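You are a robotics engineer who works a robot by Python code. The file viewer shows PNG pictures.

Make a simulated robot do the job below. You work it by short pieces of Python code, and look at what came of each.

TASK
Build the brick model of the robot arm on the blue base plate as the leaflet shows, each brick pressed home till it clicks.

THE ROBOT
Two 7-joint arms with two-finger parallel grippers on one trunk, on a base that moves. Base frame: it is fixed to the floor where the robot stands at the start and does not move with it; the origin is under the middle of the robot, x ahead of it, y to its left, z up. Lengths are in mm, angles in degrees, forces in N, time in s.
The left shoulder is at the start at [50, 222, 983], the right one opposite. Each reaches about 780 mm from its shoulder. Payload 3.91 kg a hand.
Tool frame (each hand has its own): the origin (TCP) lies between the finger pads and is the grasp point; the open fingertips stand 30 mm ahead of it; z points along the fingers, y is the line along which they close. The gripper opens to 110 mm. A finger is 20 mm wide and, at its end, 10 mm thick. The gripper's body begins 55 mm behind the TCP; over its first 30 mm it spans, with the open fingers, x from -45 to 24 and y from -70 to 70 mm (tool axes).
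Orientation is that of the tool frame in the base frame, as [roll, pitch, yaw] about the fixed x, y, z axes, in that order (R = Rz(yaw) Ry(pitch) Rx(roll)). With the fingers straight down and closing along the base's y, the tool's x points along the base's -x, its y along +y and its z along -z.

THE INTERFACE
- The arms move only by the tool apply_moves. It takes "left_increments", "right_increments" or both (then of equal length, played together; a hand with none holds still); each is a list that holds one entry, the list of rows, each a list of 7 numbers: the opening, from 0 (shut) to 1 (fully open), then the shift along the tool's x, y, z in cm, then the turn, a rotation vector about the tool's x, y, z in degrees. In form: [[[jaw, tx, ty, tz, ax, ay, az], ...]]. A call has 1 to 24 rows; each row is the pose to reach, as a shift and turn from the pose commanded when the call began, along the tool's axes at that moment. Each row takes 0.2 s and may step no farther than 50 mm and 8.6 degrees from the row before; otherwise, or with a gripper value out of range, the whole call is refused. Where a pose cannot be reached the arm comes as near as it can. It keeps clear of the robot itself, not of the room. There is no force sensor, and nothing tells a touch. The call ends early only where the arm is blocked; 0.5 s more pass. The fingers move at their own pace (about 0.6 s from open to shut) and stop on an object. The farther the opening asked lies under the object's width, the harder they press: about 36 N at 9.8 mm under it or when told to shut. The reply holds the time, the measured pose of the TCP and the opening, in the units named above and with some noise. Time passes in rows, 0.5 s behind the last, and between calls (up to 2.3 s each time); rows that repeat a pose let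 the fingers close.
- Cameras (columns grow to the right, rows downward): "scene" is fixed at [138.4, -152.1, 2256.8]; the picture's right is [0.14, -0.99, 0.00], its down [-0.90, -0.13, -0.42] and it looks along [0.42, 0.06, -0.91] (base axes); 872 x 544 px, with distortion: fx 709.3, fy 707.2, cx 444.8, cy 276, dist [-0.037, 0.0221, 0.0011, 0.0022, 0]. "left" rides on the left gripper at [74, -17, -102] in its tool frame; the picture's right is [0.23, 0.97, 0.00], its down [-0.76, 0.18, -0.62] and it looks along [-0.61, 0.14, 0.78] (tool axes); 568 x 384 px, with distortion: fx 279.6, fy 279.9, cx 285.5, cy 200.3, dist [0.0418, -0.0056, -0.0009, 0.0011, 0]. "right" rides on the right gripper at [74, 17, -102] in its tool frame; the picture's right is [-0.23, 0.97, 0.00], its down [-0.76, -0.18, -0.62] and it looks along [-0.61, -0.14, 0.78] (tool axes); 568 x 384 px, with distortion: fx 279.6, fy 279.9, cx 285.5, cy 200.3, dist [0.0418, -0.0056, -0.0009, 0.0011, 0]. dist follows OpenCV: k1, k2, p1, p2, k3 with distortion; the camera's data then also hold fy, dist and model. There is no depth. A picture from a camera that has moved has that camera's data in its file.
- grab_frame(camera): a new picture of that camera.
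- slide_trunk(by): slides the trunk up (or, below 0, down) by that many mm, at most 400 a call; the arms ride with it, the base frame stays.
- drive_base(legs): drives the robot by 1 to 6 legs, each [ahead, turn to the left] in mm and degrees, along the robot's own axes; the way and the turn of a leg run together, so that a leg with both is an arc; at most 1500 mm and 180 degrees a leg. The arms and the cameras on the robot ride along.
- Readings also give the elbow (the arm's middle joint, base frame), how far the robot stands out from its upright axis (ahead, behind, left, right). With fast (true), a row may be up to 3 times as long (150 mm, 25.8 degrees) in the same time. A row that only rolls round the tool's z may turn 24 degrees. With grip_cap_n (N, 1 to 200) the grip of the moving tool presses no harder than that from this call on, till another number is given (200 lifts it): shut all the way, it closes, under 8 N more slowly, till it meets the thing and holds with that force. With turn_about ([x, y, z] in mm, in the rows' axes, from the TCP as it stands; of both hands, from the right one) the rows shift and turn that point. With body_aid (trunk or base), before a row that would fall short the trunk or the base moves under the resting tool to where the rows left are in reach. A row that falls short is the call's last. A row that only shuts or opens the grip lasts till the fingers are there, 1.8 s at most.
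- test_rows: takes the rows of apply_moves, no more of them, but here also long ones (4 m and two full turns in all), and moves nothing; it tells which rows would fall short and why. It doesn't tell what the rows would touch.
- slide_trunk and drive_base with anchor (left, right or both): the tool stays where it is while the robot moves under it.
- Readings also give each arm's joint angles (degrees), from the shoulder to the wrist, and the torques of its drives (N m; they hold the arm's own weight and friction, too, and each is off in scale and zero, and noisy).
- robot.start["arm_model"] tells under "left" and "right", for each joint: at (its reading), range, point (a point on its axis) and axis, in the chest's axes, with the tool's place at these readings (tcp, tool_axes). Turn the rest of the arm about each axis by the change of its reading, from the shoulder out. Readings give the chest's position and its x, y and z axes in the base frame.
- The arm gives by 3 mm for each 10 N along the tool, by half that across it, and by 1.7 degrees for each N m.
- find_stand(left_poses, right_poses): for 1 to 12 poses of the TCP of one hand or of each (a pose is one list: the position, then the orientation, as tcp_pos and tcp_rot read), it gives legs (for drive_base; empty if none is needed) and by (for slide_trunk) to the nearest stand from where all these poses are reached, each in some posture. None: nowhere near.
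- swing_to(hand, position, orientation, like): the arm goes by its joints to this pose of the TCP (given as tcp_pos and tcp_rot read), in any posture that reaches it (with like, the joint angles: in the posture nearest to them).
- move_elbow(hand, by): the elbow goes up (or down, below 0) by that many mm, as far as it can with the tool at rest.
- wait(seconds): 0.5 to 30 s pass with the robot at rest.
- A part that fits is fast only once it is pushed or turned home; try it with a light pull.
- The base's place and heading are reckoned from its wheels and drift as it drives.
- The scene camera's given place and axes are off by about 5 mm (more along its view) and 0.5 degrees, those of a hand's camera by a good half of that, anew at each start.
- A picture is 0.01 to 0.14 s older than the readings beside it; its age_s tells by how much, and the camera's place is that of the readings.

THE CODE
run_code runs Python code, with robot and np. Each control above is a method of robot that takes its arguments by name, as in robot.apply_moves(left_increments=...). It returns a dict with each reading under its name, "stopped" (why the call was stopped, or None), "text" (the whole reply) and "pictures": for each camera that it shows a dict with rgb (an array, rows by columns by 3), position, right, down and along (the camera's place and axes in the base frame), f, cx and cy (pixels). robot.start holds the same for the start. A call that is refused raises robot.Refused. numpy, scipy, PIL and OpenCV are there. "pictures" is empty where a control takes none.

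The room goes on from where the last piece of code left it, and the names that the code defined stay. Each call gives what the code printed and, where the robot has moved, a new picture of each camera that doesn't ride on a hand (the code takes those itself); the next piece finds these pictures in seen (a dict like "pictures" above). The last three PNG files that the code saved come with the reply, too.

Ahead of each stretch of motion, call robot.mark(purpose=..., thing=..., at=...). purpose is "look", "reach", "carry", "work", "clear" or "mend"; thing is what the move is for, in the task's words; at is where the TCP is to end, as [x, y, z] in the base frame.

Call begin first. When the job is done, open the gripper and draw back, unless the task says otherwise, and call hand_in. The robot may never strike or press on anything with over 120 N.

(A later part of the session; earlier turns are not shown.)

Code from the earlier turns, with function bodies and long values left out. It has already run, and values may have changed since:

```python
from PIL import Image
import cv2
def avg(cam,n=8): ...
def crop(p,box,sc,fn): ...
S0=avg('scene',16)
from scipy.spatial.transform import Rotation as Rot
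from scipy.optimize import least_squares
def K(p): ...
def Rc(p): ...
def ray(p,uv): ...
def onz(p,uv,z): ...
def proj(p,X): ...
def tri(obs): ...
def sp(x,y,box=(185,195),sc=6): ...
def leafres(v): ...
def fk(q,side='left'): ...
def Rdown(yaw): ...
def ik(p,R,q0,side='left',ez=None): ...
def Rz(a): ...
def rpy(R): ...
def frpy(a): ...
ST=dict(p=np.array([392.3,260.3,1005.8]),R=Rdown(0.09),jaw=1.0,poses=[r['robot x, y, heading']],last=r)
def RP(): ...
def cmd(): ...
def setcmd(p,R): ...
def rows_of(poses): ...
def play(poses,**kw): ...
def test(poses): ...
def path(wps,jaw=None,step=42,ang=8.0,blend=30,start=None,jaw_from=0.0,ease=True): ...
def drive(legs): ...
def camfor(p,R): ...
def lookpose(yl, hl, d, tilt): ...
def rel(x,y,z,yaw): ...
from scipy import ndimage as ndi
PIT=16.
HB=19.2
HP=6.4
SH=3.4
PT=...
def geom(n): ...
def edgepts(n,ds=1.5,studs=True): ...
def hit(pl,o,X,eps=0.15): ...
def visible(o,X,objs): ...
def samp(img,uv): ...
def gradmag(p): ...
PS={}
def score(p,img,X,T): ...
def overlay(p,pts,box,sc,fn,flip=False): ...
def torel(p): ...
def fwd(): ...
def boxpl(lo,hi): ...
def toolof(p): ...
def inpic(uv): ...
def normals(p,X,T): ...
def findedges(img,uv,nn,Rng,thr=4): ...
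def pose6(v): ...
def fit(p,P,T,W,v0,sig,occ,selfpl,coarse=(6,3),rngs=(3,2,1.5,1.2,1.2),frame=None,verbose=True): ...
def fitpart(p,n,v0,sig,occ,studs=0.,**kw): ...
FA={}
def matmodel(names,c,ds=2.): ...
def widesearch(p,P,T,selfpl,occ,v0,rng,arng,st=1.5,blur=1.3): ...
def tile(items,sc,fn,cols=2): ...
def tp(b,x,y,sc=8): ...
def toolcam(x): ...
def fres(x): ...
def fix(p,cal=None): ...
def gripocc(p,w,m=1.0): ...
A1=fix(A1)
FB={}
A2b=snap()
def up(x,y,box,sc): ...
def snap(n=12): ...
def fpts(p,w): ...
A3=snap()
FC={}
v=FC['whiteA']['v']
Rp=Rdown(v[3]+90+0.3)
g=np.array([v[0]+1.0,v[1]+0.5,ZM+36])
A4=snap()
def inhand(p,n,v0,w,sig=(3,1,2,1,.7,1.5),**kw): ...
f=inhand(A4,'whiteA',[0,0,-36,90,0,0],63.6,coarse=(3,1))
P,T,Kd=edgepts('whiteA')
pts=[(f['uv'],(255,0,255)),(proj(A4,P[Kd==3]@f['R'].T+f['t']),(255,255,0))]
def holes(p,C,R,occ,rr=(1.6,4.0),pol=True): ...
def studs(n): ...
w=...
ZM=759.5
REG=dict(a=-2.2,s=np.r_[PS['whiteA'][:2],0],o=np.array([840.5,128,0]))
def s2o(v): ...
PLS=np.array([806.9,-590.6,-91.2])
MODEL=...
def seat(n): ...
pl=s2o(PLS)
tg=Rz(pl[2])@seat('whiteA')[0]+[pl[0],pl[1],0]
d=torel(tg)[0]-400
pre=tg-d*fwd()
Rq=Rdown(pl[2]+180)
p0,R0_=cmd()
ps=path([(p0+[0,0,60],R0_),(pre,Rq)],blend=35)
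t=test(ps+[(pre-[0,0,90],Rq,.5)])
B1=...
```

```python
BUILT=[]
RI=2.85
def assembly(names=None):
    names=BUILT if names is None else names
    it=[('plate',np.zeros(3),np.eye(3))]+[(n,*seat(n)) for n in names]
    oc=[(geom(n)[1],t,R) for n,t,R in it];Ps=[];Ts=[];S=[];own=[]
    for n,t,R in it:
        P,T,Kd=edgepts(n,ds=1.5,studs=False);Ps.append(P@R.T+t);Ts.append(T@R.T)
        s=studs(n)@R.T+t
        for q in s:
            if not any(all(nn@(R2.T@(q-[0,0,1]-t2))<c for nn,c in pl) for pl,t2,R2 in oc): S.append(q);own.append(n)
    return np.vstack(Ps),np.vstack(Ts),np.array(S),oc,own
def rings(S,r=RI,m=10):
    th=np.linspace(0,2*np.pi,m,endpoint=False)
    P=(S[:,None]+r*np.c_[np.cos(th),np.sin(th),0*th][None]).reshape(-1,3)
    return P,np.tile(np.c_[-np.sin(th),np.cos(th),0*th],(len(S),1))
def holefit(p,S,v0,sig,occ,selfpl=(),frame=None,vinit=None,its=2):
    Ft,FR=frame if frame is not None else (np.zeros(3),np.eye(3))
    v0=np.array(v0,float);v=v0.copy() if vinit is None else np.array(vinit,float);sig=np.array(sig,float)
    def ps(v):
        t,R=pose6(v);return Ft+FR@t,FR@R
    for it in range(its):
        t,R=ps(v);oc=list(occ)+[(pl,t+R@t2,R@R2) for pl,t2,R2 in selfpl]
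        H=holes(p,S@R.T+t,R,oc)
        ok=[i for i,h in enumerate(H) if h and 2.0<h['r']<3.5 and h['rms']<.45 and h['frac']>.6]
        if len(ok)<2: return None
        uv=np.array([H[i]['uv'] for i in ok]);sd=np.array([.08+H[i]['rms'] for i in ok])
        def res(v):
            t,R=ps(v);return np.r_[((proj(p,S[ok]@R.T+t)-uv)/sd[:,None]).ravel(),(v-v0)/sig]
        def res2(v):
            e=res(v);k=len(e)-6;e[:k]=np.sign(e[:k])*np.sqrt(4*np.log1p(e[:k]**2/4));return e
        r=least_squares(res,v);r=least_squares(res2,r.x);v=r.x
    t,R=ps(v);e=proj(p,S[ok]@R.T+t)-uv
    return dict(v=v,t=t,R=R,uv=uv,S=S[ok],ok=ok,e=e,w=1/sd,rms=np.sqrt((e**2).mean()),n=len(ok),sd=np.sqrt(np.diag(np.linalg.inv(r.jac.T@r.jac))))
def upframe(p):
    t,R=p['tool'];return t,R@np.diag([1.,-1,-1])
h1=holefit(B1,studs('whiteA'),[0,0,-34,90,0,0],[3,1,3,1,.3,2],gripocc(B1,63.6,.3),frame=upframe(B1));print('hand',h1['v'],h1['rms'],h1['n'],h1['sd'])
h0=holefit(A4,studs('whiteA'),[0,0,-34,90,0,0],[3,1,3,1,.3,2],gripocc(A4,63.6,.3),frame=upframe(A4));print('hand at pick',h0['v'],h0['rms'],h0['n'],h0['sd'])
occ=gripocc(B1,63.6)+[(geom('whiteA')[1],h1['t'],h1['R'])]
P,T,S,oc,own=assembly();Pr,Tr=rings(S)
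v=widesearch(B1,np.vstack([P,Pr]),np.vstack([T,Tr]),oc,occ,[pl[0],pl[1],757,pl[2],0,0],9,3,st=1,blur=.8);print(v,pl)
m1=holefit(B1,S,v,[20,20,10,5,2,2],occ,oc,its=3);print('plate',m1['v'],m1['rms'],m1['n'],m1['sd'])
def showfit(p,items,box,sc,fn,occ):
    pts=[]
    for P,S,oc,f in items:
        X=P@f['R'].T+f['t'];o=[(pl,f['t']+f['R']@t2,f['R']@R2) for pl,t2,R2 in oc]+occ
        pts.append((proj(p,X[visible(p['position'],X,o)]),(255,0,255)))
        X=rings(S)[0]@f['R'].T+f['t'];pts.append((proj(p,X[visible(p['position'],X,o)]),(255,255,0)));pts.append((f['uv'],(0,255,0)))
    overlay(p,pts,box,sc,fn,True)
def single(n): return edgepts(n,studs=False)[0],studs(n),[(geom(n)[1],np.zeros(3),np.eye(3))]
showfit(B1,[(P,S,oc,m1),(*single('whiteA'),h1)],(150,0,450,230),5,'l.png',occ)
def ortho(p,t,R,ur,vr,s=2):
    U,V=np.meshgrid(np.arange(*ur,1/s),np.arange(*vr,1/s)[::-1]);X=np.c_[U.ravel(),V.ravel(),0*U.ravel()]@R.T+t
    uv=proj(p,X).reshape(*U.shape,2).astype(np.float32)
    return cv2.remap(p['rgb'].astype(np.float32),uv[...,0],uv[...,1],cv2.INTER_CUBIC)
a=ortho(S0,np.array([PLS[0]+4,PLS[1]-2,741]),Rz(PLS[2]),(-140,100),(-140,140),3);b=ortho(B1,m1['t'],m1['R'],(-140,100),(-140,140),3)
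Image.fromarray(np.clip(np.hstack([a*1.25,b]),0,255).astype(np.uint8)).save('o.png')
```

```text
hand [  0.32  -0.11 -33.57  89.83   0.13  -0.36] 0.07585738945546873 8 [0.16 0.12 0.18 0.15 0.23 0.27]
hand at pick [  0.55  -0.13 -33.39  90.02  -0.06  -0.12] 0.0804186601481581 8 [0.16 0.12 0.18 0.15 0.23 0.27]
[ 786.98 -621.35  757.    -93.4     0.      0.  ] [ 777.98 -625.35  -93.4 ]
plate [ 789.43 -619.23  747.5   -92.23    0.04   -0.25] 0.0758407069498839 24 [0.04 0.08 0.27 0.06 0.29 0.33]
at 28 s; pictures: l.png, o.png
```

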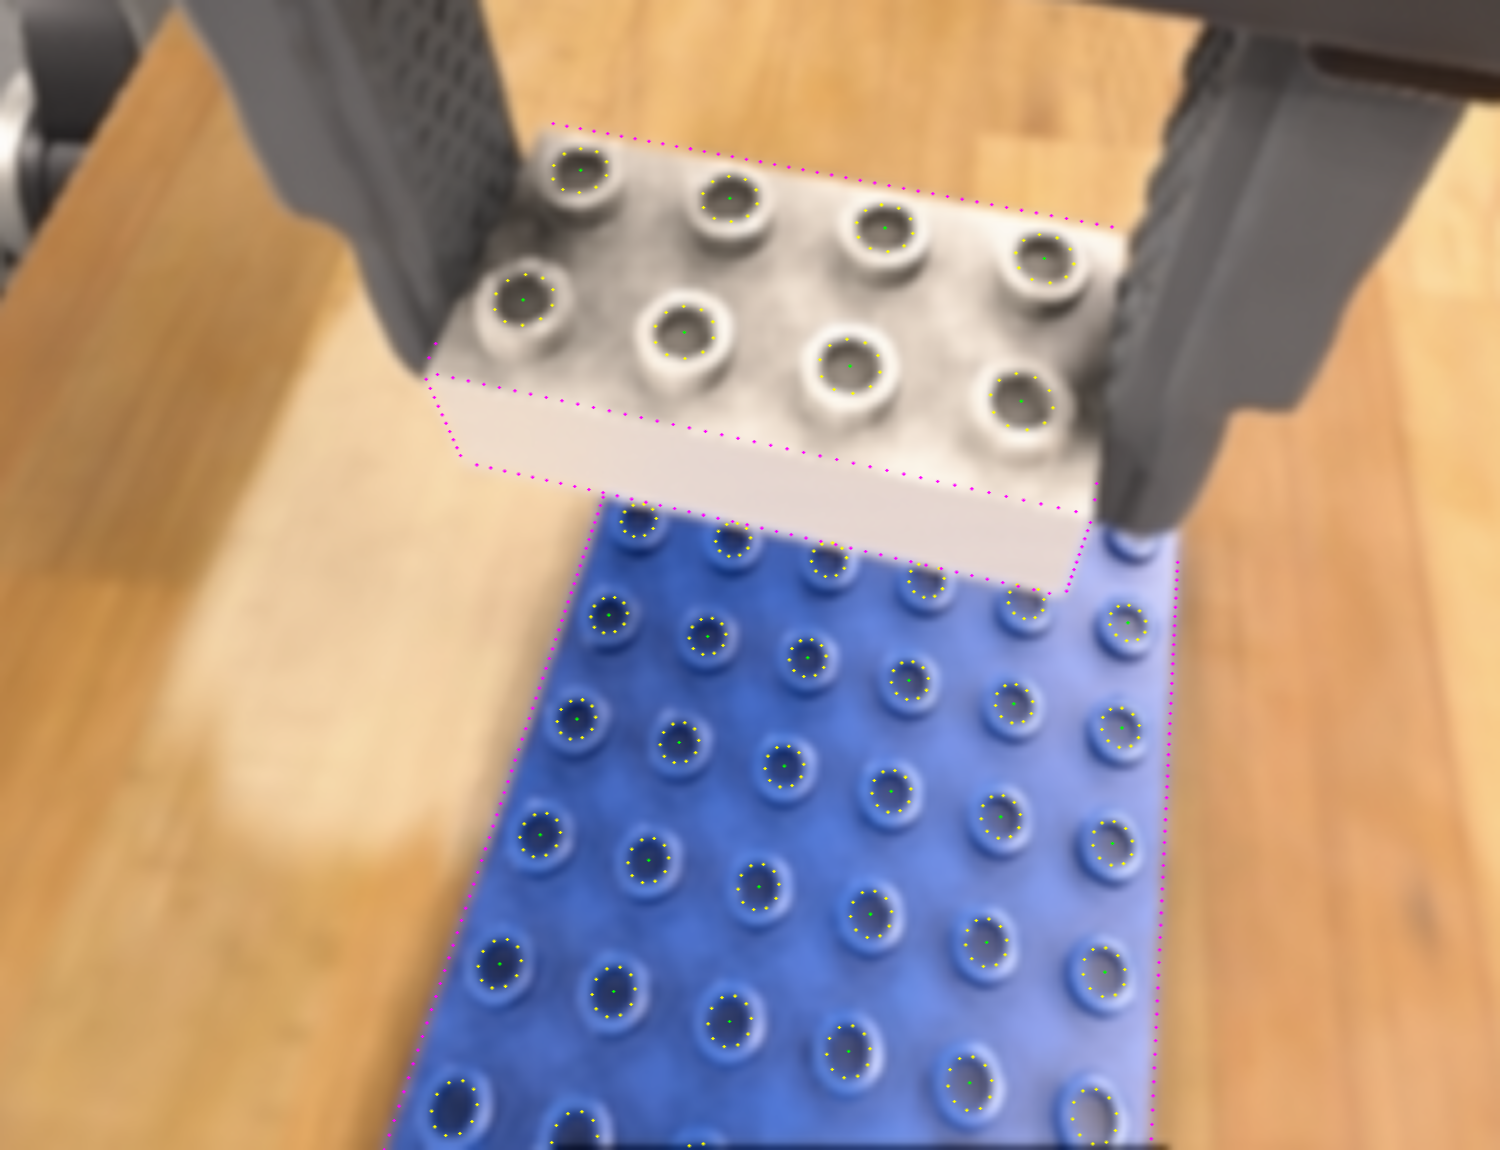

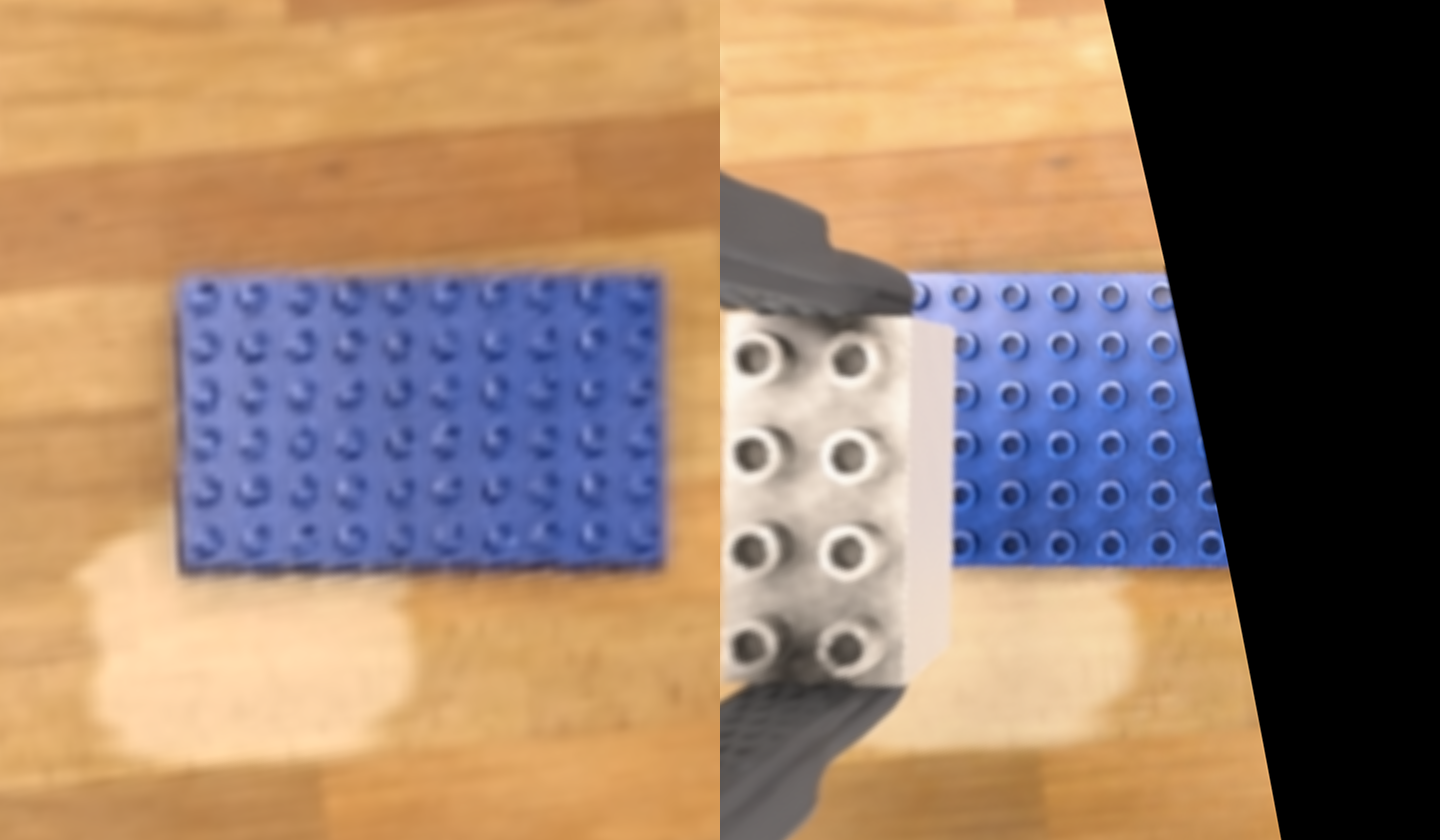

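```python
ZP=747.5
def relpose(n,h,m):
    """brick relative to its seat, in plate axes: (du,dv,dz), (rot u, rot v, yaw)"""
    ts,Rs=seat(n);d=m['R'].T@(h['t']-m['t'])-ts
    best=None
    for k in ((0,) if n=='slope' else ((0,90,180,270) if PT[n][0]==PT[n][1] else (0,180))):
        rv=Rot.from_matrix(m['R'].T@h['R']@(Rs@Rz(k)).T).as_rotvec()
        if best is None or np.linalg.norm(rv)<np.linalg.norm(best):best=rv
    return d,np.degrees(best)
def aim(n,h,m,lift,tilt=0.,base=None):
    d,rv=relpose(n,h,m);p,R=cmd() if base is None else base
    dR=Rot.from_rotvec(np.radians(m['R']@(-rv*[tilt,tilt,1]))).as_matrix()
    Rm=Rz(m['v'][3])
    tb=h['t']+Rm@(np.array([0,0,lift])-d)
    return tb+dR@(p-h['t']),dR@R
def measure(n,w,hv,mv,msig=(20,20,3,5,.15,.15),hsig=(3,1,3,1,.3,1.),p=None,wide=0):
    p=snap() if p is None else p
    h=holefit(p,studs(n),hv,hsig,gripocc(p,w,.3),frame=upframe(p))
    occ=gripocc(p,w)+[(geom(n)[1],h['t'],h['R'])]
    P,T,S,oc,own=assembly();mv=np.array([mv[0],mv[1],ZP,mv[3],0,0])
    if wide:
        Pr,Tr=rings(S);mv=widesearch(p,np.vstack([P,Pr]),np.vstack([T,Tr]),oc,occ,mv,wide,3,st=1,blur=.8)
    m=holefit(p,S,mv,msig,occ,oc,its=3)
    d,rv=relpose(n,h,m)
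    print('hand',h['v'],'n',h['n'],'rms %.2f'%h['rms'],'| plate',m['v'],'n',m['n'],'rms %.2f'%m['rms'],'\n  rel',d,rv,'tool',p['tool'][0],'cmd',cmd()[0])
    showfit(p,[(P,S,oc,m),(*single(n),h)],(150,0,450,230),4,'l.png',occ)
    return p,h,m
n='whiteA'
B1,h1,m1=measure(n,63.6,h1['v'],m1['v'],p=B1)
pa,Ra=aim(n,h1,m1,7.0);print(pa,rpy(Ra))
robot.mark(purpose='carry',thing='white 2x4 brick',at=(pa-[0,0,7]).round().tolist())
play(path([(pa+[0,0,30],Ra),(pa,Ra)],step=28,blend=12))
B2,h2,m2=measure(n,63.6,h1['v'],m1['v'])
```

```text
hand [  0.3   -0.1  -33.59  89.83   0.19  -0.37] n 8 rms 0.07 | plate [ 789.42 -619.19  747.39  -92.23    0.     -0.05] n 24 rms 0.08 
  rel [ 7.72 -9.86 85.81] [ 0.56  0.39 -1.23] tool [ 781.14 -578.28  873.15] cmd [ 780.83 -578.29  875.  ]
[ 790.98 -570.97  796.19] [180.    -0.   -92.27]
t 29.7 tcp [792.6, -569.7, 795.6] err [ 1.62  1.27 -0.59] rot err [ 0.29 -0.21  0.37] w 62.7 q [84.2, 70.2, -122.2, 82.7, -87.0, 52.7, 7.0] stopped None
hand [  0.31  -0.13 -33.57  89.84   0.18  -0.33] n 8 rms 0.07 | plate [ 789.17 -619.14  747.73  -92.15   -0.15   -0.06] n 16 rms 0.07 
  rel [-1.42  0.93  7.6 ] [0.6  0.53 0.05] tool [ 792.05 -569.65  795.25] cmd [ 790.98 -570.92  796.19]
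at 30 s; pictures: scene, l.png
```

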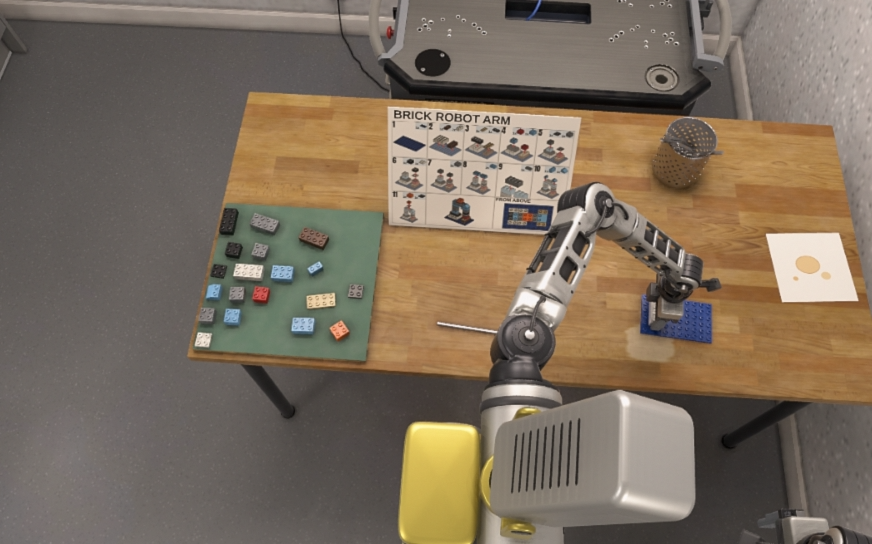

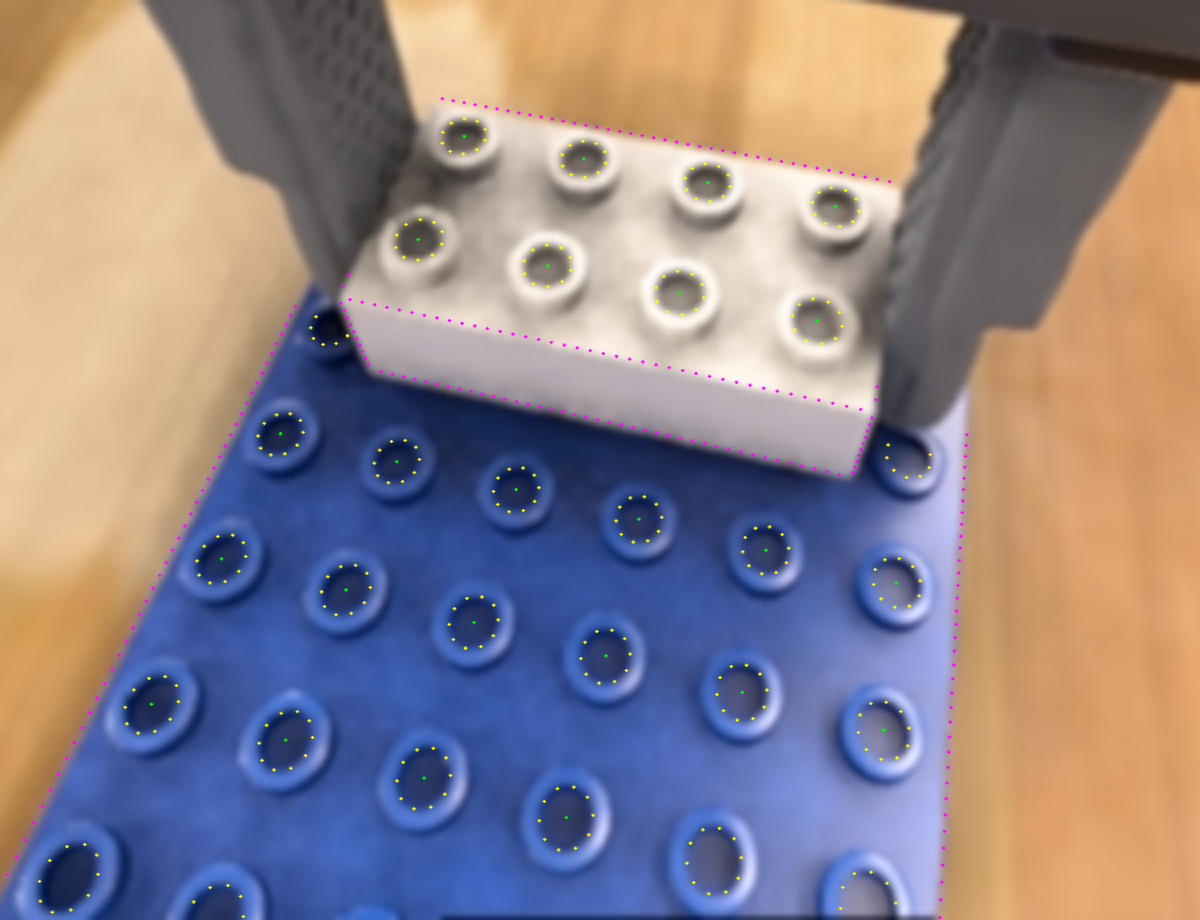

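```python
pa,Ra=aim(n,h2,m2,6.0,tilt=.5);pb,_=aim(n,h2,m2,1.5,tilt=.5);j=ST['jaw']
robot.mark(purpose='work',thing='white 2x4 brick',at=pb.round().tolist())
play([(pa,Ra,j),(pa,Ra,j),((pa+pb)/2,Ra,j),(pb,Ra,j)])
B3,h3,m3=measure(n,63.6,h2['v'],m2['v'])
print(ST['last']['left_joint torques'])
```

```text
t 30.8 tcp [789.8, -570.1, 791.6] err [-0.37  2.04  1.5 ] rot err [ 0.06 -0.2   0.42] w 62.7 q [83.3, 69.6, -122.0, 82.1, -86.6, 51.6, 6.8] stopped None
hand [  0.31  -0.13 -33.57  89.85   0.15  -0.3 ] n 8 rms 0.08 | plate [ 787.45 -619.65  746.66  -91.95   -0.21   -0.09] n 17 rms 0.10 
  rel [-0.23  0.05  3.56] [ 0.44  0.09 -0.2 ] tool [ 789.36 -571.03  790.12] cmd [ 790.17 -572.13  790.1 ]
[8.71, -0.54, 3.76, 0.12, 0.1, -0.15, 0.12]
at 31 s; pictures: scene, l.png
```

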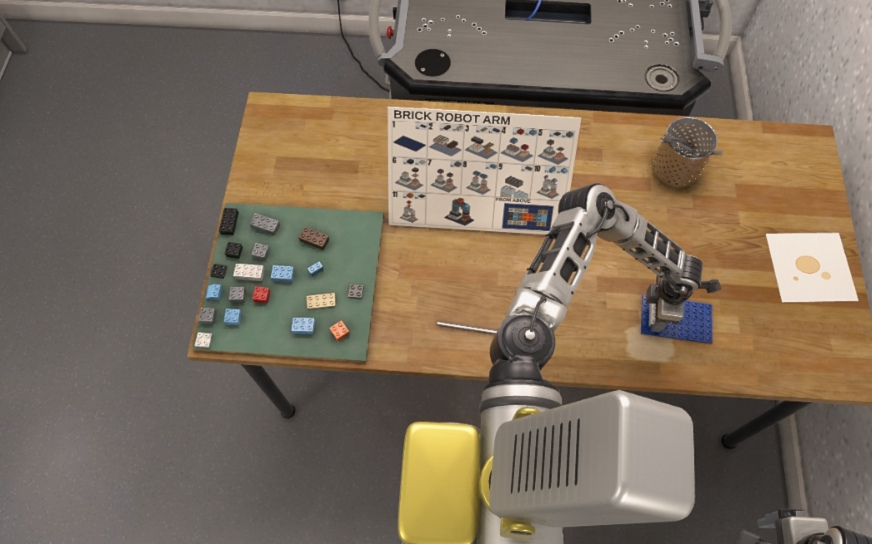

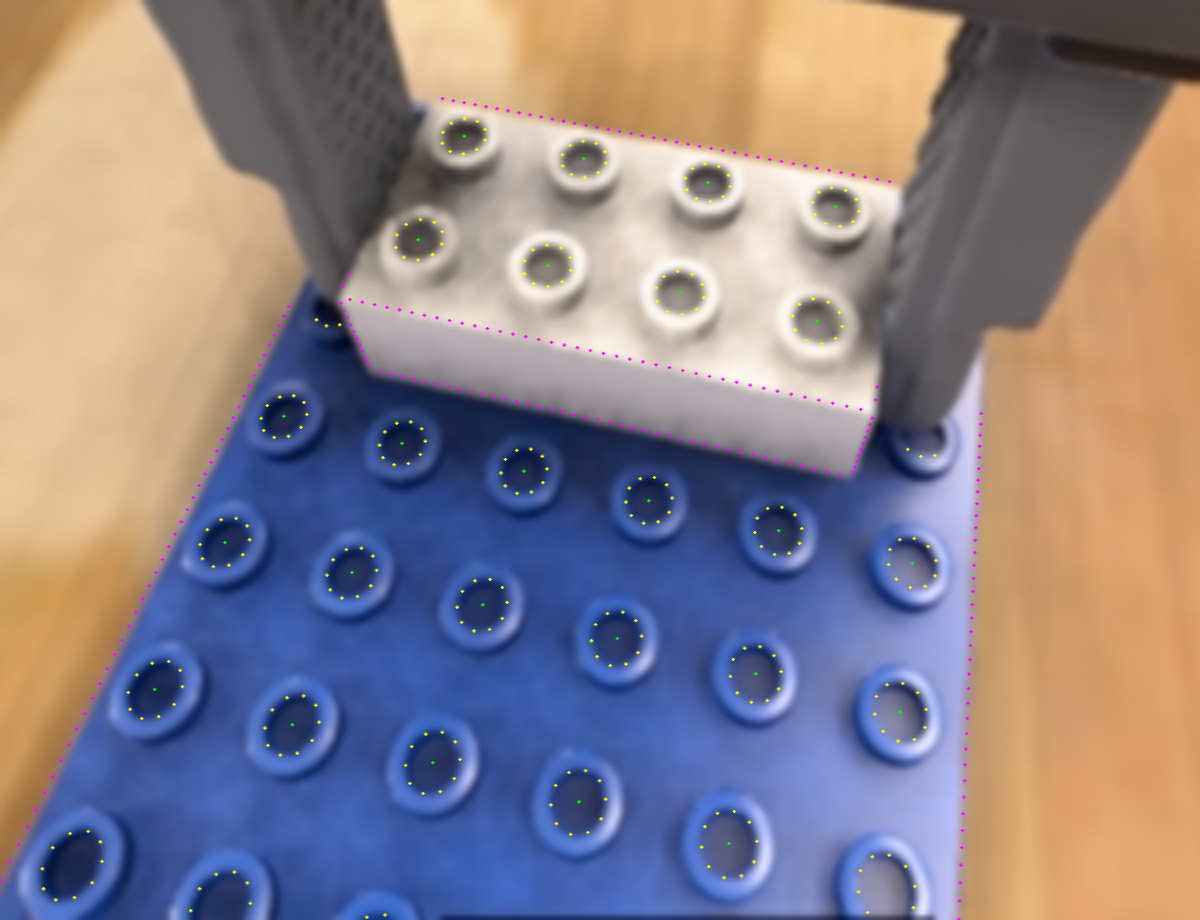

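```python
p0,R0_=cmd()
play([(p0-[0,0,z],R0_,j) for z in(3,6,9)])
B4,h4,m4=measure(n,63.6,h3['v'],m3['v'])
print(ST['last']['text'])
```

```text
t 31.6 tcp [791.3, -570.5, 790.1] err [1.13 1.63 9.  ] rot err [-0.04 -0.3   0.42] w 62.7 q [82.8, 69.3, -121.8, 81.5, -86.4, 51.3, 6.4] stopped None
hand [  0.31  -0.12 -33.59  89.83   0.15  -0.31] n 8 rms 0.08 | plate [ 787.44 -619.69  746.64  -91.96   -0.24   -0.09] n 17 rms 0.09 
  rel [-0.22  0.04  3.02] [ 0.54 -0.02 -0.18] tool [ 789.32 -571.03  789.56] cmd [ 790.17 -572.09  781.1 ]
time_s: 31.6
left_tcp_pos: [791.3, -570.5, 790.1]
left_tcp_rot: [180.0, -0.3, -91.9]
left_grip_width: 62.7
left_joint angles: [82.8, 69.3, -121.8, 81.5, -86.4, 51.3, 6.4]
left_joint torques: [3.0, -1.78, 0.96, -0.03, 0.08, -0.97, 0.09]
left_elbow: [804.6, -347.2, 1156.0]
right_tcp_pos: [230.4, -600.4, 1234.7]
right_tcp_rot: [180.0, 0.1, 93.1]
right_grip_width: 110.0
right_joint angles: [112.8, 25.6, -73.0, 90.8, -66.9, 115.2, -106.5]
right_joint torques: [11.16, 0.49, 3.84, -0.54, -0.04, -0.12, 0.11]
right_elbow: [-10.2, -523.6, 1294.9]
left joints allow a turn about the tool's z of: [180.0, -160.0]
trunk travel left (down, up): [-424.0, 58.0]
robot x, y, heading: [302.7, -202.6, -87.0]
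stands out: [495.0, 293.0, 554.0, 403.0]
chest position: [301.6, -202.0, 1182.9]
chest axes: [[0.0549, -0.9985, 0.0018], [0.9985, 0.0549, 0.0018], [-0.0019, 0.0017, 1.0]]
at 32 s; pictures: scene, l.png
```

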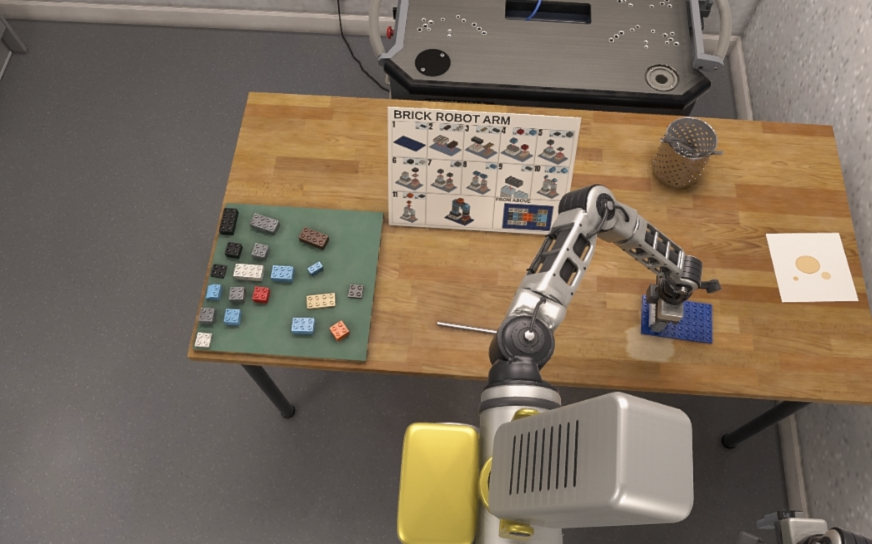

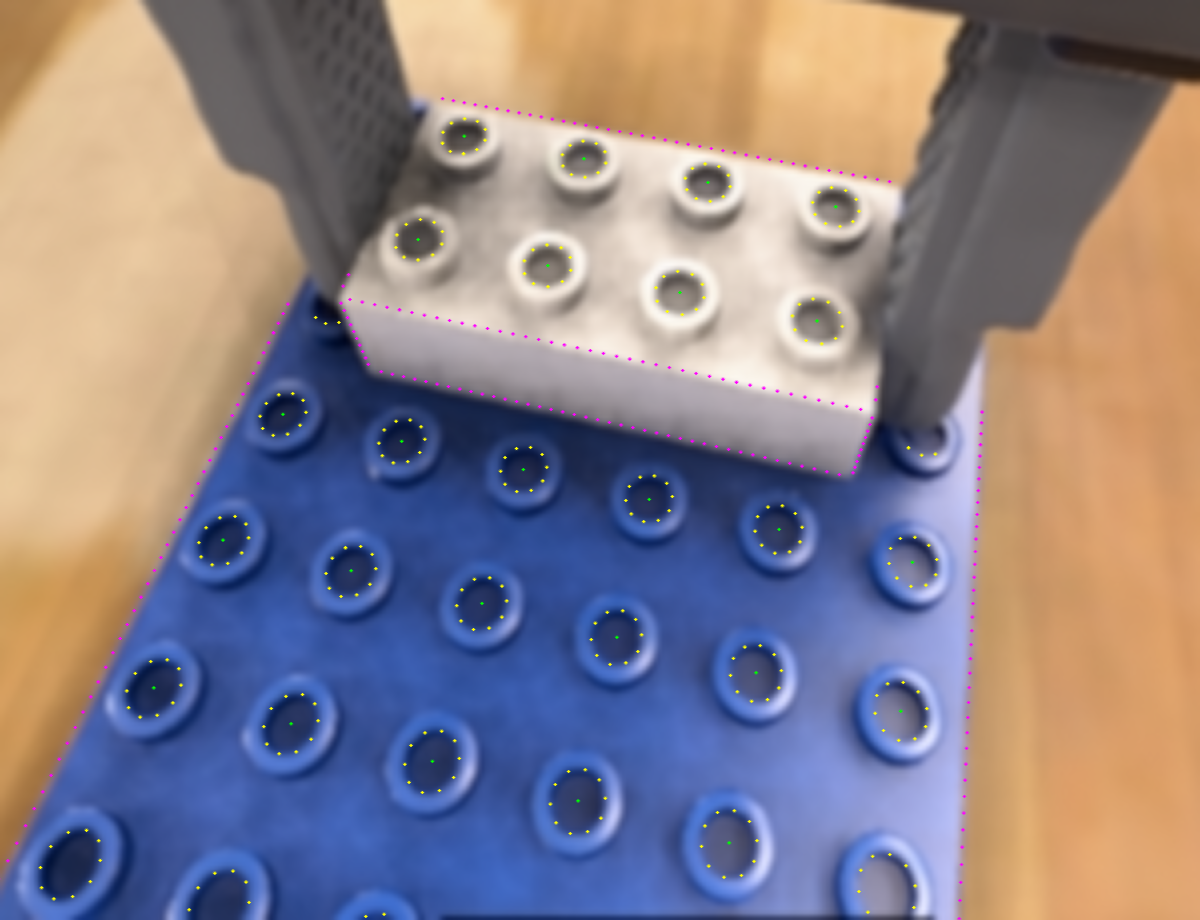

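```python
def force(o,o0):
    q=np.array(o['left_joint angles']);a,B,_=fk(q);J=[]
    for i in range(7):
        q2=q.copy();q2[i]+=.01;a2,B2_,_=fk(q2);J.append(np.r_[(a2-a)/1000,Rot.from_matrix(B2_@B.T).as_rotvec()]/np.radians(.01))
    J=np.array(J);dt=np.array(o['left_joint torques'])-o0
    return np.linalg.lstsq(J[:,:3],dt,rcond=None)[0]
tq0=np.array([8.71,-0.54,3.76,0.12,0.1,-0.15,0.12])
print(force(ST['last'],tq0))
play([(p0-[0,0,z],R0_,j) for z in(12,15)])
B5,h5,m5=measure(n,63.6,h4['v'],m4['v'])
print(ST['last']['left_joint torques'],force(ST['last'],tq0))
```

```text
[  4.32   0.61 -20.32]
t 32.3 tcp [791.3, -570.5, 790.1] err [ 1.13  1.63 15.  ] rot err [ 0.06 -0.3   0.42] w 62.7 q [82.5, 69.1, -121.6, 81.0, -86.0, 51.4, 6.1] stopped None
hand [  0.28  -0.14 -33.62  89.86   0.16  -0.27] n 8 rms 0.08 | plate [ 788.58 -619.71  748.65  -91.94   -0.25   -0.14] n 17 rms 0.09 
  rel [-0.25  0.02  2.9 ] [ 0.52  0.11 -0.17] tool [ 790.43 -571.09  791.46] cmd [ 790.17 -572.11  775.1 ]
[-0.33, -2.91, -0.99, -0.58, -0.2, -1.66, 0.09] [  8.76   1.88 -34.95]
at 32 s; pictures: scene, l.png
```

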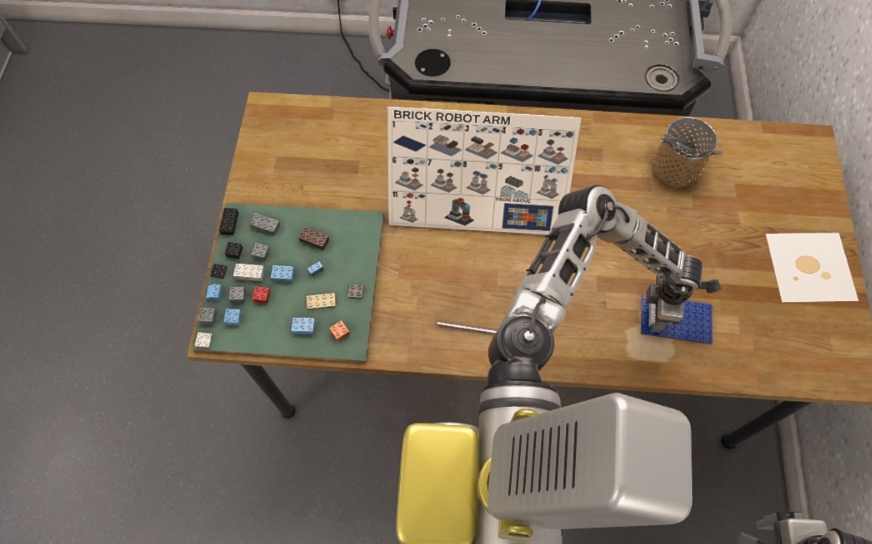

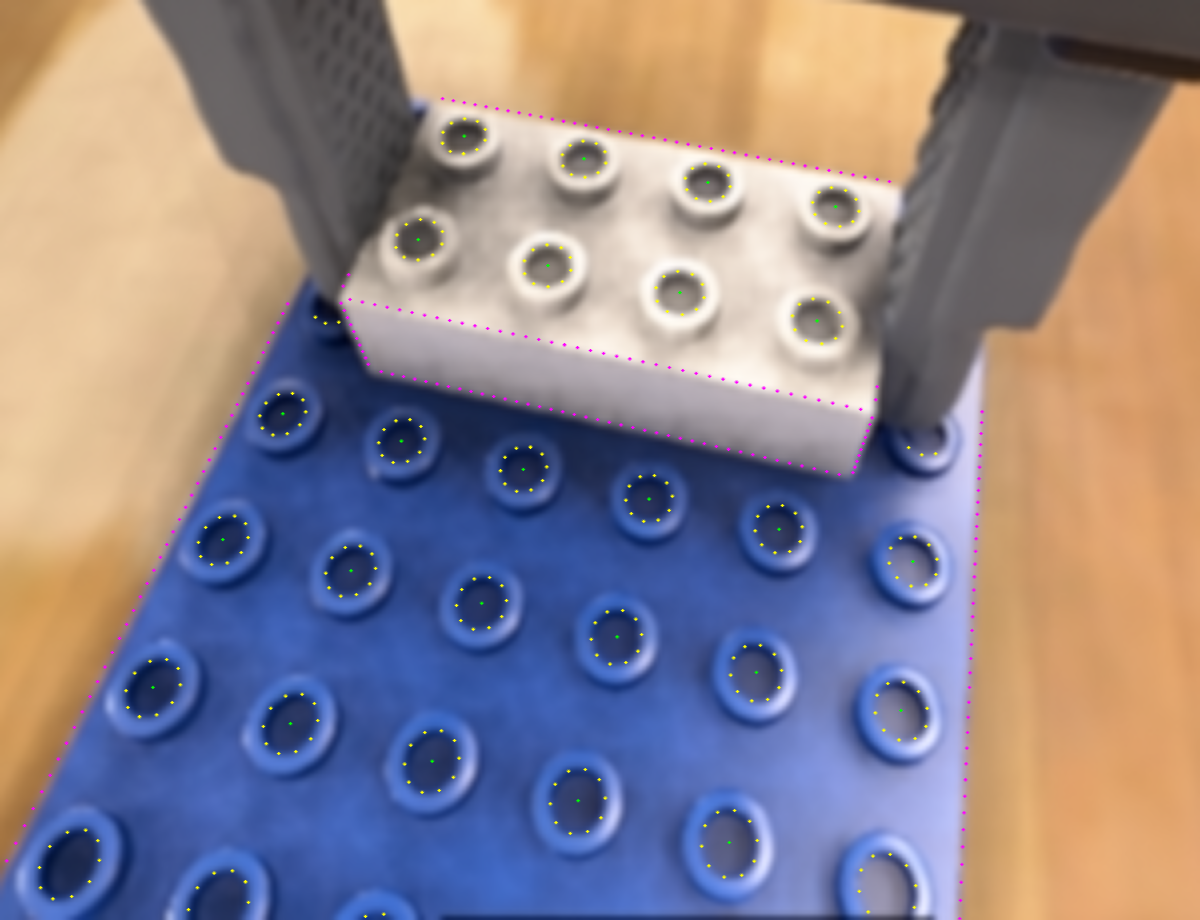

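```python
play([(p0-[0,0,z],R0_,j) for z in(18,21)])
B6,h6,m6=measure(n,63.6,h5['v'],m5['v'])
print(ST['last']['left_joint torques'],force(ST['last'],tq0),ST['last']['chest axes'],ST['last']['chest position'])
```

```text
t 33.0 tcp [791.3, -570.6, 790.1] err [ 1.13  1.53 21.  ] rot err [ 0.16 -0.3   0.42] w 62.7 q [82.1, 68.7, -121.4, 80.4, -85.6, 51.5, 5.6] stopped None
hand [  0.3   -0.13 -33.6   89.83   0.13  -0.3 ] n 8 rms 0.07 | plate [ 788.59 -619.79  748.63  -91.94   -0.24   -0.13] n 17 rms 0.09 
  rel [-0.22  0.04  2.91] [ 0.54  0.13 -0.19] tool [ 790.44 -571.2   791.42] cmd [ 790.28 -571.97  769.1 ]
[-2.45, -4.53, -2.39, 0.79, -0.23, -2.61, 0.27] [ 10.75  -0.47 -44.04] [[0.0551, -0.9985, 0.0044], [0.9985, 0.0551, 0.004], [-0.0042, 0.0042, 1.0]] [298.6, -199.1, 1182.3]
at 33 s; pictures: scene, l.png
```

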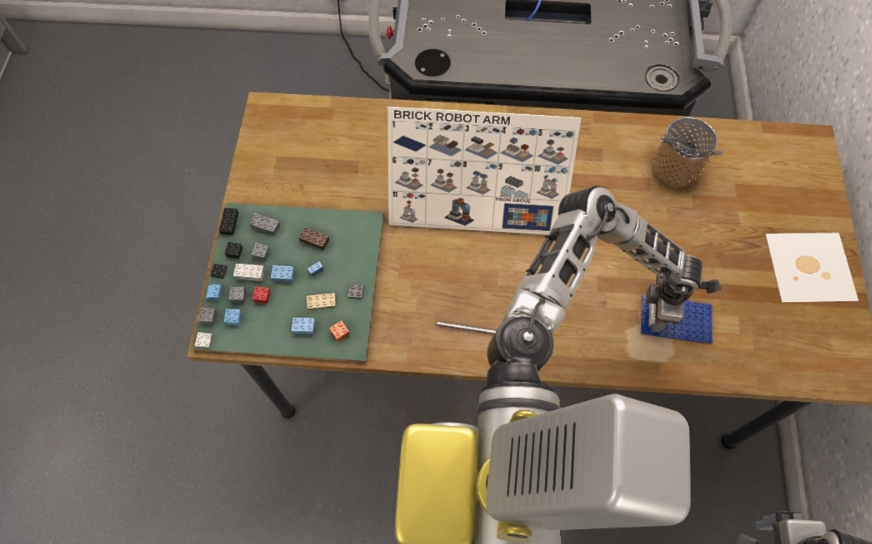

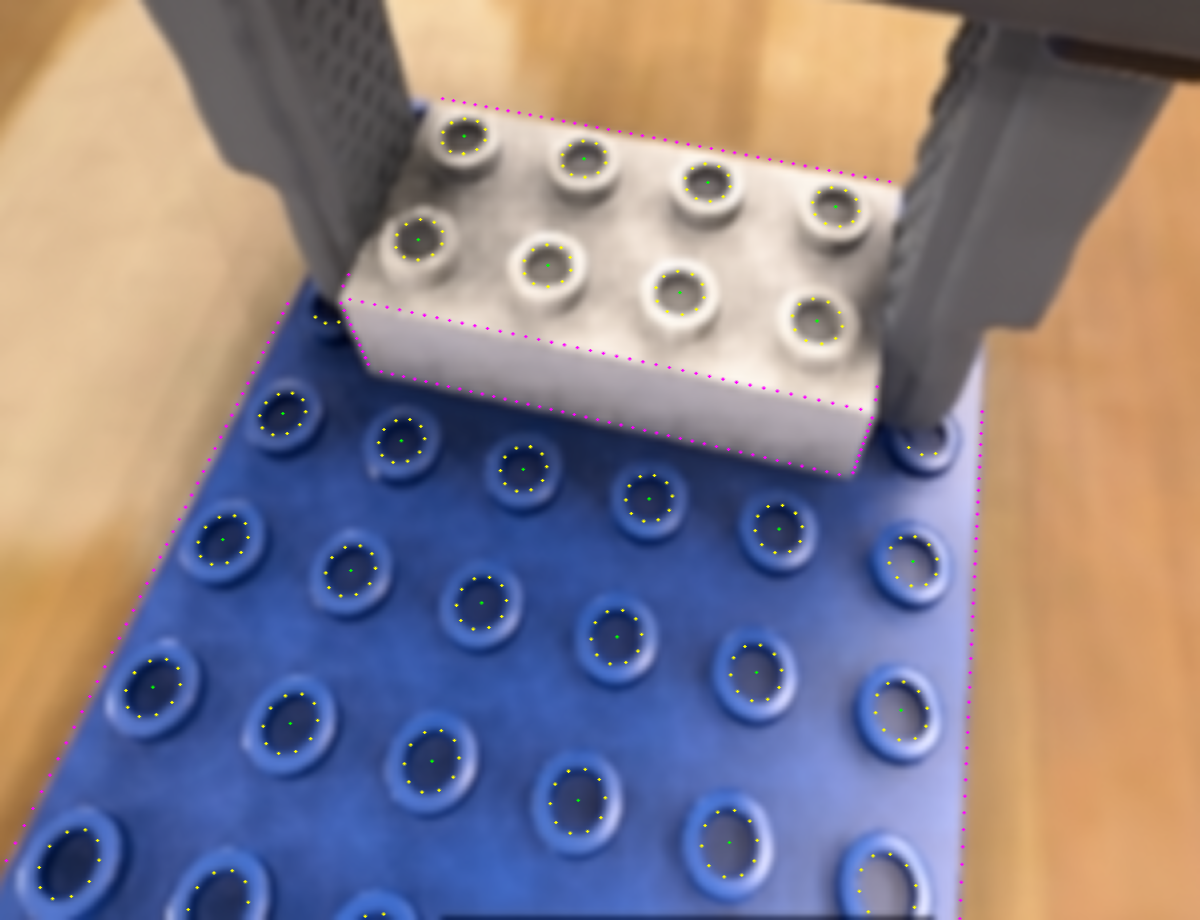

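```python
Bq=snap(30)
g=dict(Bq);g['rgb']=255*(np.clip(Bq['rgb'],0,255)/255)**.6
crop(g['rgb'][::-1,::-1],(568-390,384-175,568-200,384-75),8,'l.png')
hq=holefit(Bq,studs(n),h6['v'],(3,1,3,1,.3,1.),gripocc(Bq,63.6,.3),frame=upframe(Bq))
occ=gripocc(Bq,63.6)+[(geom(n)[1],hq['t'],hq['R'])]
P,T,S,oc,own=assembly();mq=holefit(Bq,S,m6['v'],(20,20,3,5,1,1),occ,oc,its=3);print(mq['v'],relpose(n,hq,mq))
def edgeoff(p,f,a,b,mv,Rng=3):
    X=np.linspace(a,b,30)@f['R'].T+f['t'];T=np.tile(f['R']@(np.array(b,float)-a)/np.linalg.norm(np.array(b,float)-a),(30,1))
    uv,nn=normals(p,X,T);off,w=findedges(p['rgb'],uv,nn,Rng,thr=1)
    k=((proj(p,X+f['R']@mv)-uv)*nn).sum(1);return np.median(off/k).round(2),np.std(off/k).round(2),np.mean(np.abs(k)).round(2)
z=np.array([0,0,1.])
sy=np.sign((hq['R'].T@(Bq['position']-hq['t']))[1])
print('brick near top',edgeoff(Bq,hq,[-25,sy*15.8,HB],[25,sy*15.8,HB],z))
print('brick far top',edgeoff(Bq,hq,[-25,-sy*15.8,HB],[25,-sy*15.8,HB],z))
print('brick bottom',edgeoff(Bq,hq,[-25,sy*15.8,0],[25,sy*15.8,0],z))
print('plate edges',edgeoff(Bq,mq,[-30,47.8,HP],[10,47.8,HP],z),edgeoff(Bq,mq,[-30,-47.8,HP],[10,-47.8,HP],z))
print('tips in plate axes',[mq['R'].T@(Bq['tool'][0]+Bq['tool'][1]@[0,s*36,30]-mq['t']) for s in(1,-1)],'stud top',HP+SH)
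```

```text
[ 788.57 -619.83  748.62  -91.89   -0.45   -0.43] (array([-0.19,  0.07,  3.19]), array([ 0.78,  0.41, -0.26]))
brick near top (np.float64(-1.0), np.float64(0.48), np.float64(0.97))
brick far top (np.float64(-0.74), np.float64(0.14), np.float64(1.14))
brick bottom (np.float64(-1.06), np.float64(0.18), np.float64(0.78))
plate edges (np.float64(-0.74), np.float64(0.38), np.float64(0.49)) (np.float64(-1.21), np.float64(0.17), np.float64(0.91))
tips in plate axes [array([-48.54, -35.84,  12.88]), array([-48.44,  36.16,  13.45])] stud top 9.8
at 33 s; pictures: l.png
```

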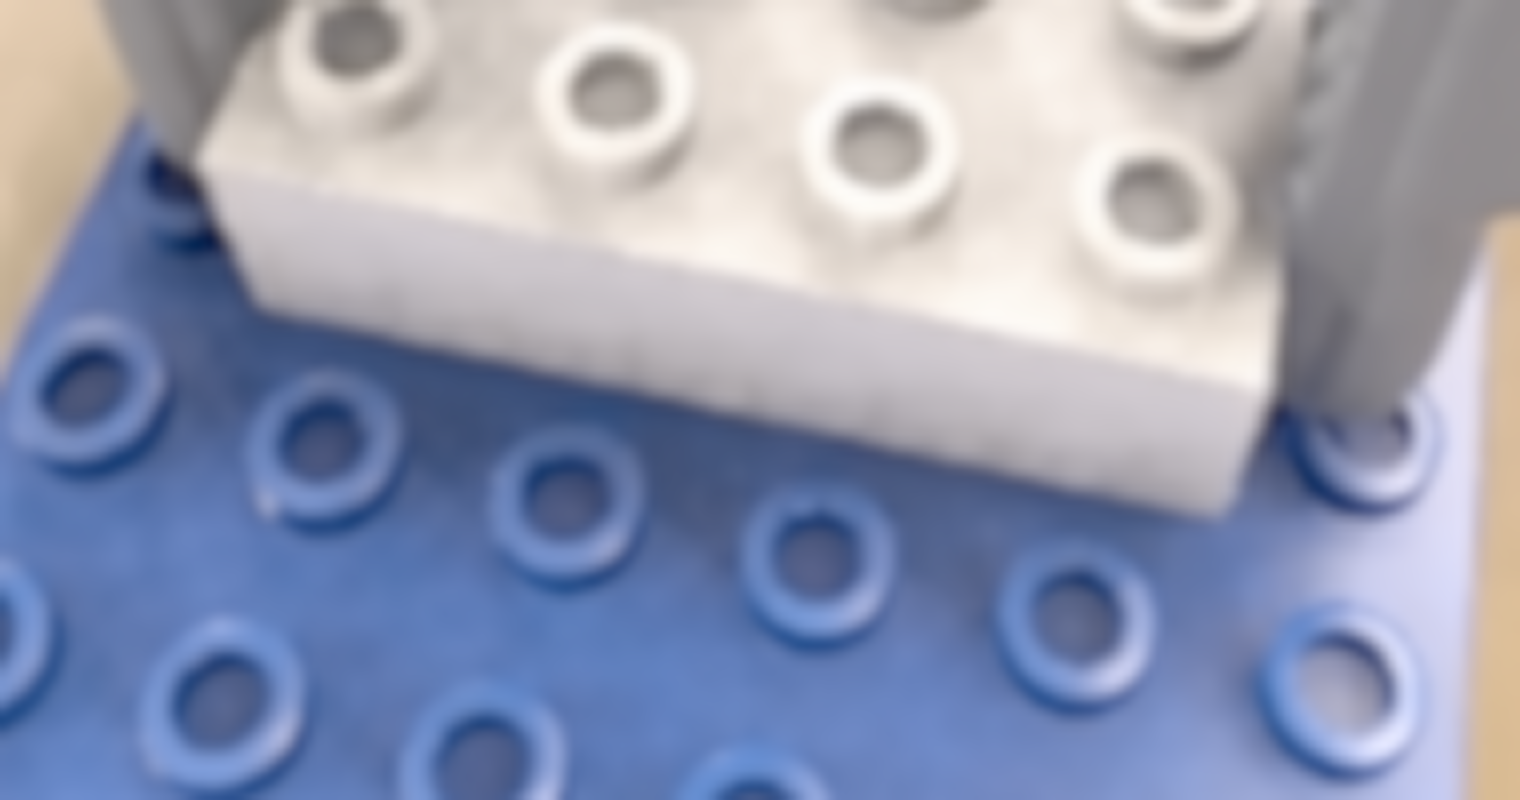

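```python
SH=4.4;ZP-=1.0;ZM-=1.0
h6['v'][2]-=1.0
play([(p0-[0,0,z],R0_,j) for z in(25,29)])
B7,h7,m7=measure(n,63.6,h6['v'],m6['v'])
print(ST['last']['left_joint torques'],force(ST['last'],tq0))
```

```text
t 33.9 tcp [791.5, -575.3, 790.9] err [ 1.33 -3.17 29.8 ] rot err [-0.04 -0.3   0.42] w 62.7 q [82.6, 69.3, -120.9, 81.0, -86.3, 51.9, 6.1] stopped stopped in row 2 (left hand): the arm was blocked; the commanded pose is now the measured one
time_s: 33.9
left_tcp_pos: [791.5, -575.3, 790.9]
left_tcp_rot: [180.0, -0.3, -91.9]
left_grip_width: 62.7
left_joint angles: [82.6, 69.3, -120.9, 81.0, -86.3, 51.9, 6.1]
left_joint torques: [7.6, 0.17, 2.55, -0.41, -0.01, -0.16, 0.03]
left_elbow: [805.3, -343.5, 1155.9]
right_tcp_pos: [230.8, -601.9, 1235.1]
right_tcp_rot: [-180.0, 0.0, 93.1]
right_grip_width: 110.0
right_joint angles: [113.0, 25.5, -72.9, 90.4, -66.8, 115.4, -106.5]
right_joint torques: [12.63, 0.27, 4.25, -1.01, 0.12, 0.06, 0.06]
right_elbow: [-10.1, -526.6, 1296.3]
left joints allow a turn about the tool's z of: [170.0, -170.0]
trunk travel left (down, up): [-425.0, 58.0]
robot x, y, heading: [302.8, -203.1, -87.0]
stands out: [498.0, 293.0, 555.0, 402.0]
chest position: [301.6, -204.1, 1180.5]
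chest axes: [[0.0541, -0.9985, 0.0007], [0.9985, 0.0541, 0.0009], [-0.001, 0.0006, 1.0]]
stopped in row 2 (left hand): the arm was blocked; the commanded pose is now the measured one
Traceback (most recent call last):
  File "code32", line 4, in <module>
    play([(p0-[0,0,z],R0_,j) for z in(25,29)])
    ~~~~^^^^^^^^^^^^^^^^^^^^^^^^^^^^^^^^^^^^^^
  File "code7", line 25, in play
    if out['stopped'] : print(out['text']); raise RuntimeError('stopped')
                                            ^^^^^^^^^^^^^^^^^^^^^^^^^^^^^
RuntimeError: stopped
at 34 s; pictures: scene
```

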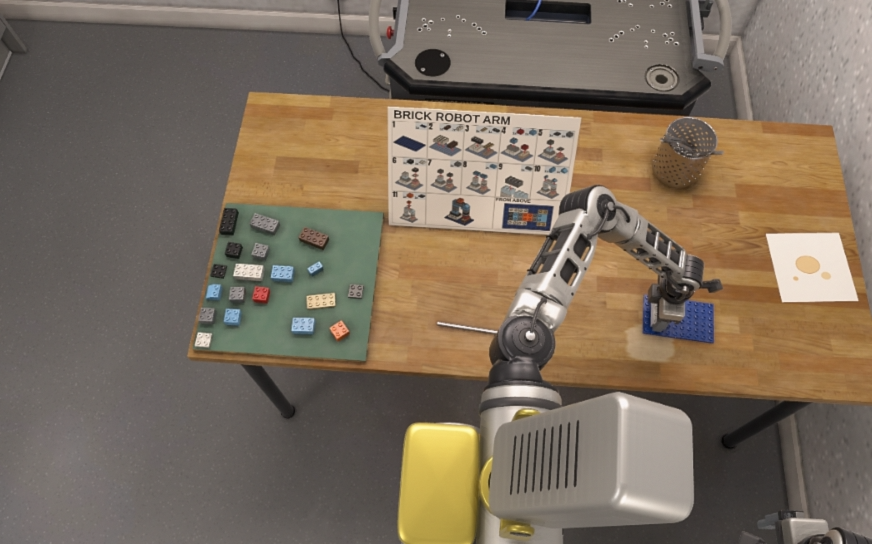

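```python
o=ST['last'];setcmd(o['left_tcp_pos'],frpy(o['left_tcp_rot']))
mv=m6['v']+[0,-4.7,0,0,0,0]
B7,h7,m7=measure(n,63.6,h6['v'],mv,wide=4)
```

```text
hand [  0.34  -0.09 -34.55  89.8    0.13  -0.38] n 8 rms 0.06 | plate [ 789.43 -623.11  746.59  -91.99   -0.25   -0.11] n 17 rms 0.09 
  rel [-0.19  0.08  3.09] [ 0.64 -0.12 -0.26] tool [ 791.34 -574.38  790.54] cmd [ 791.5 -575.3  790.9]
at 34 s; pictures: l.png
```

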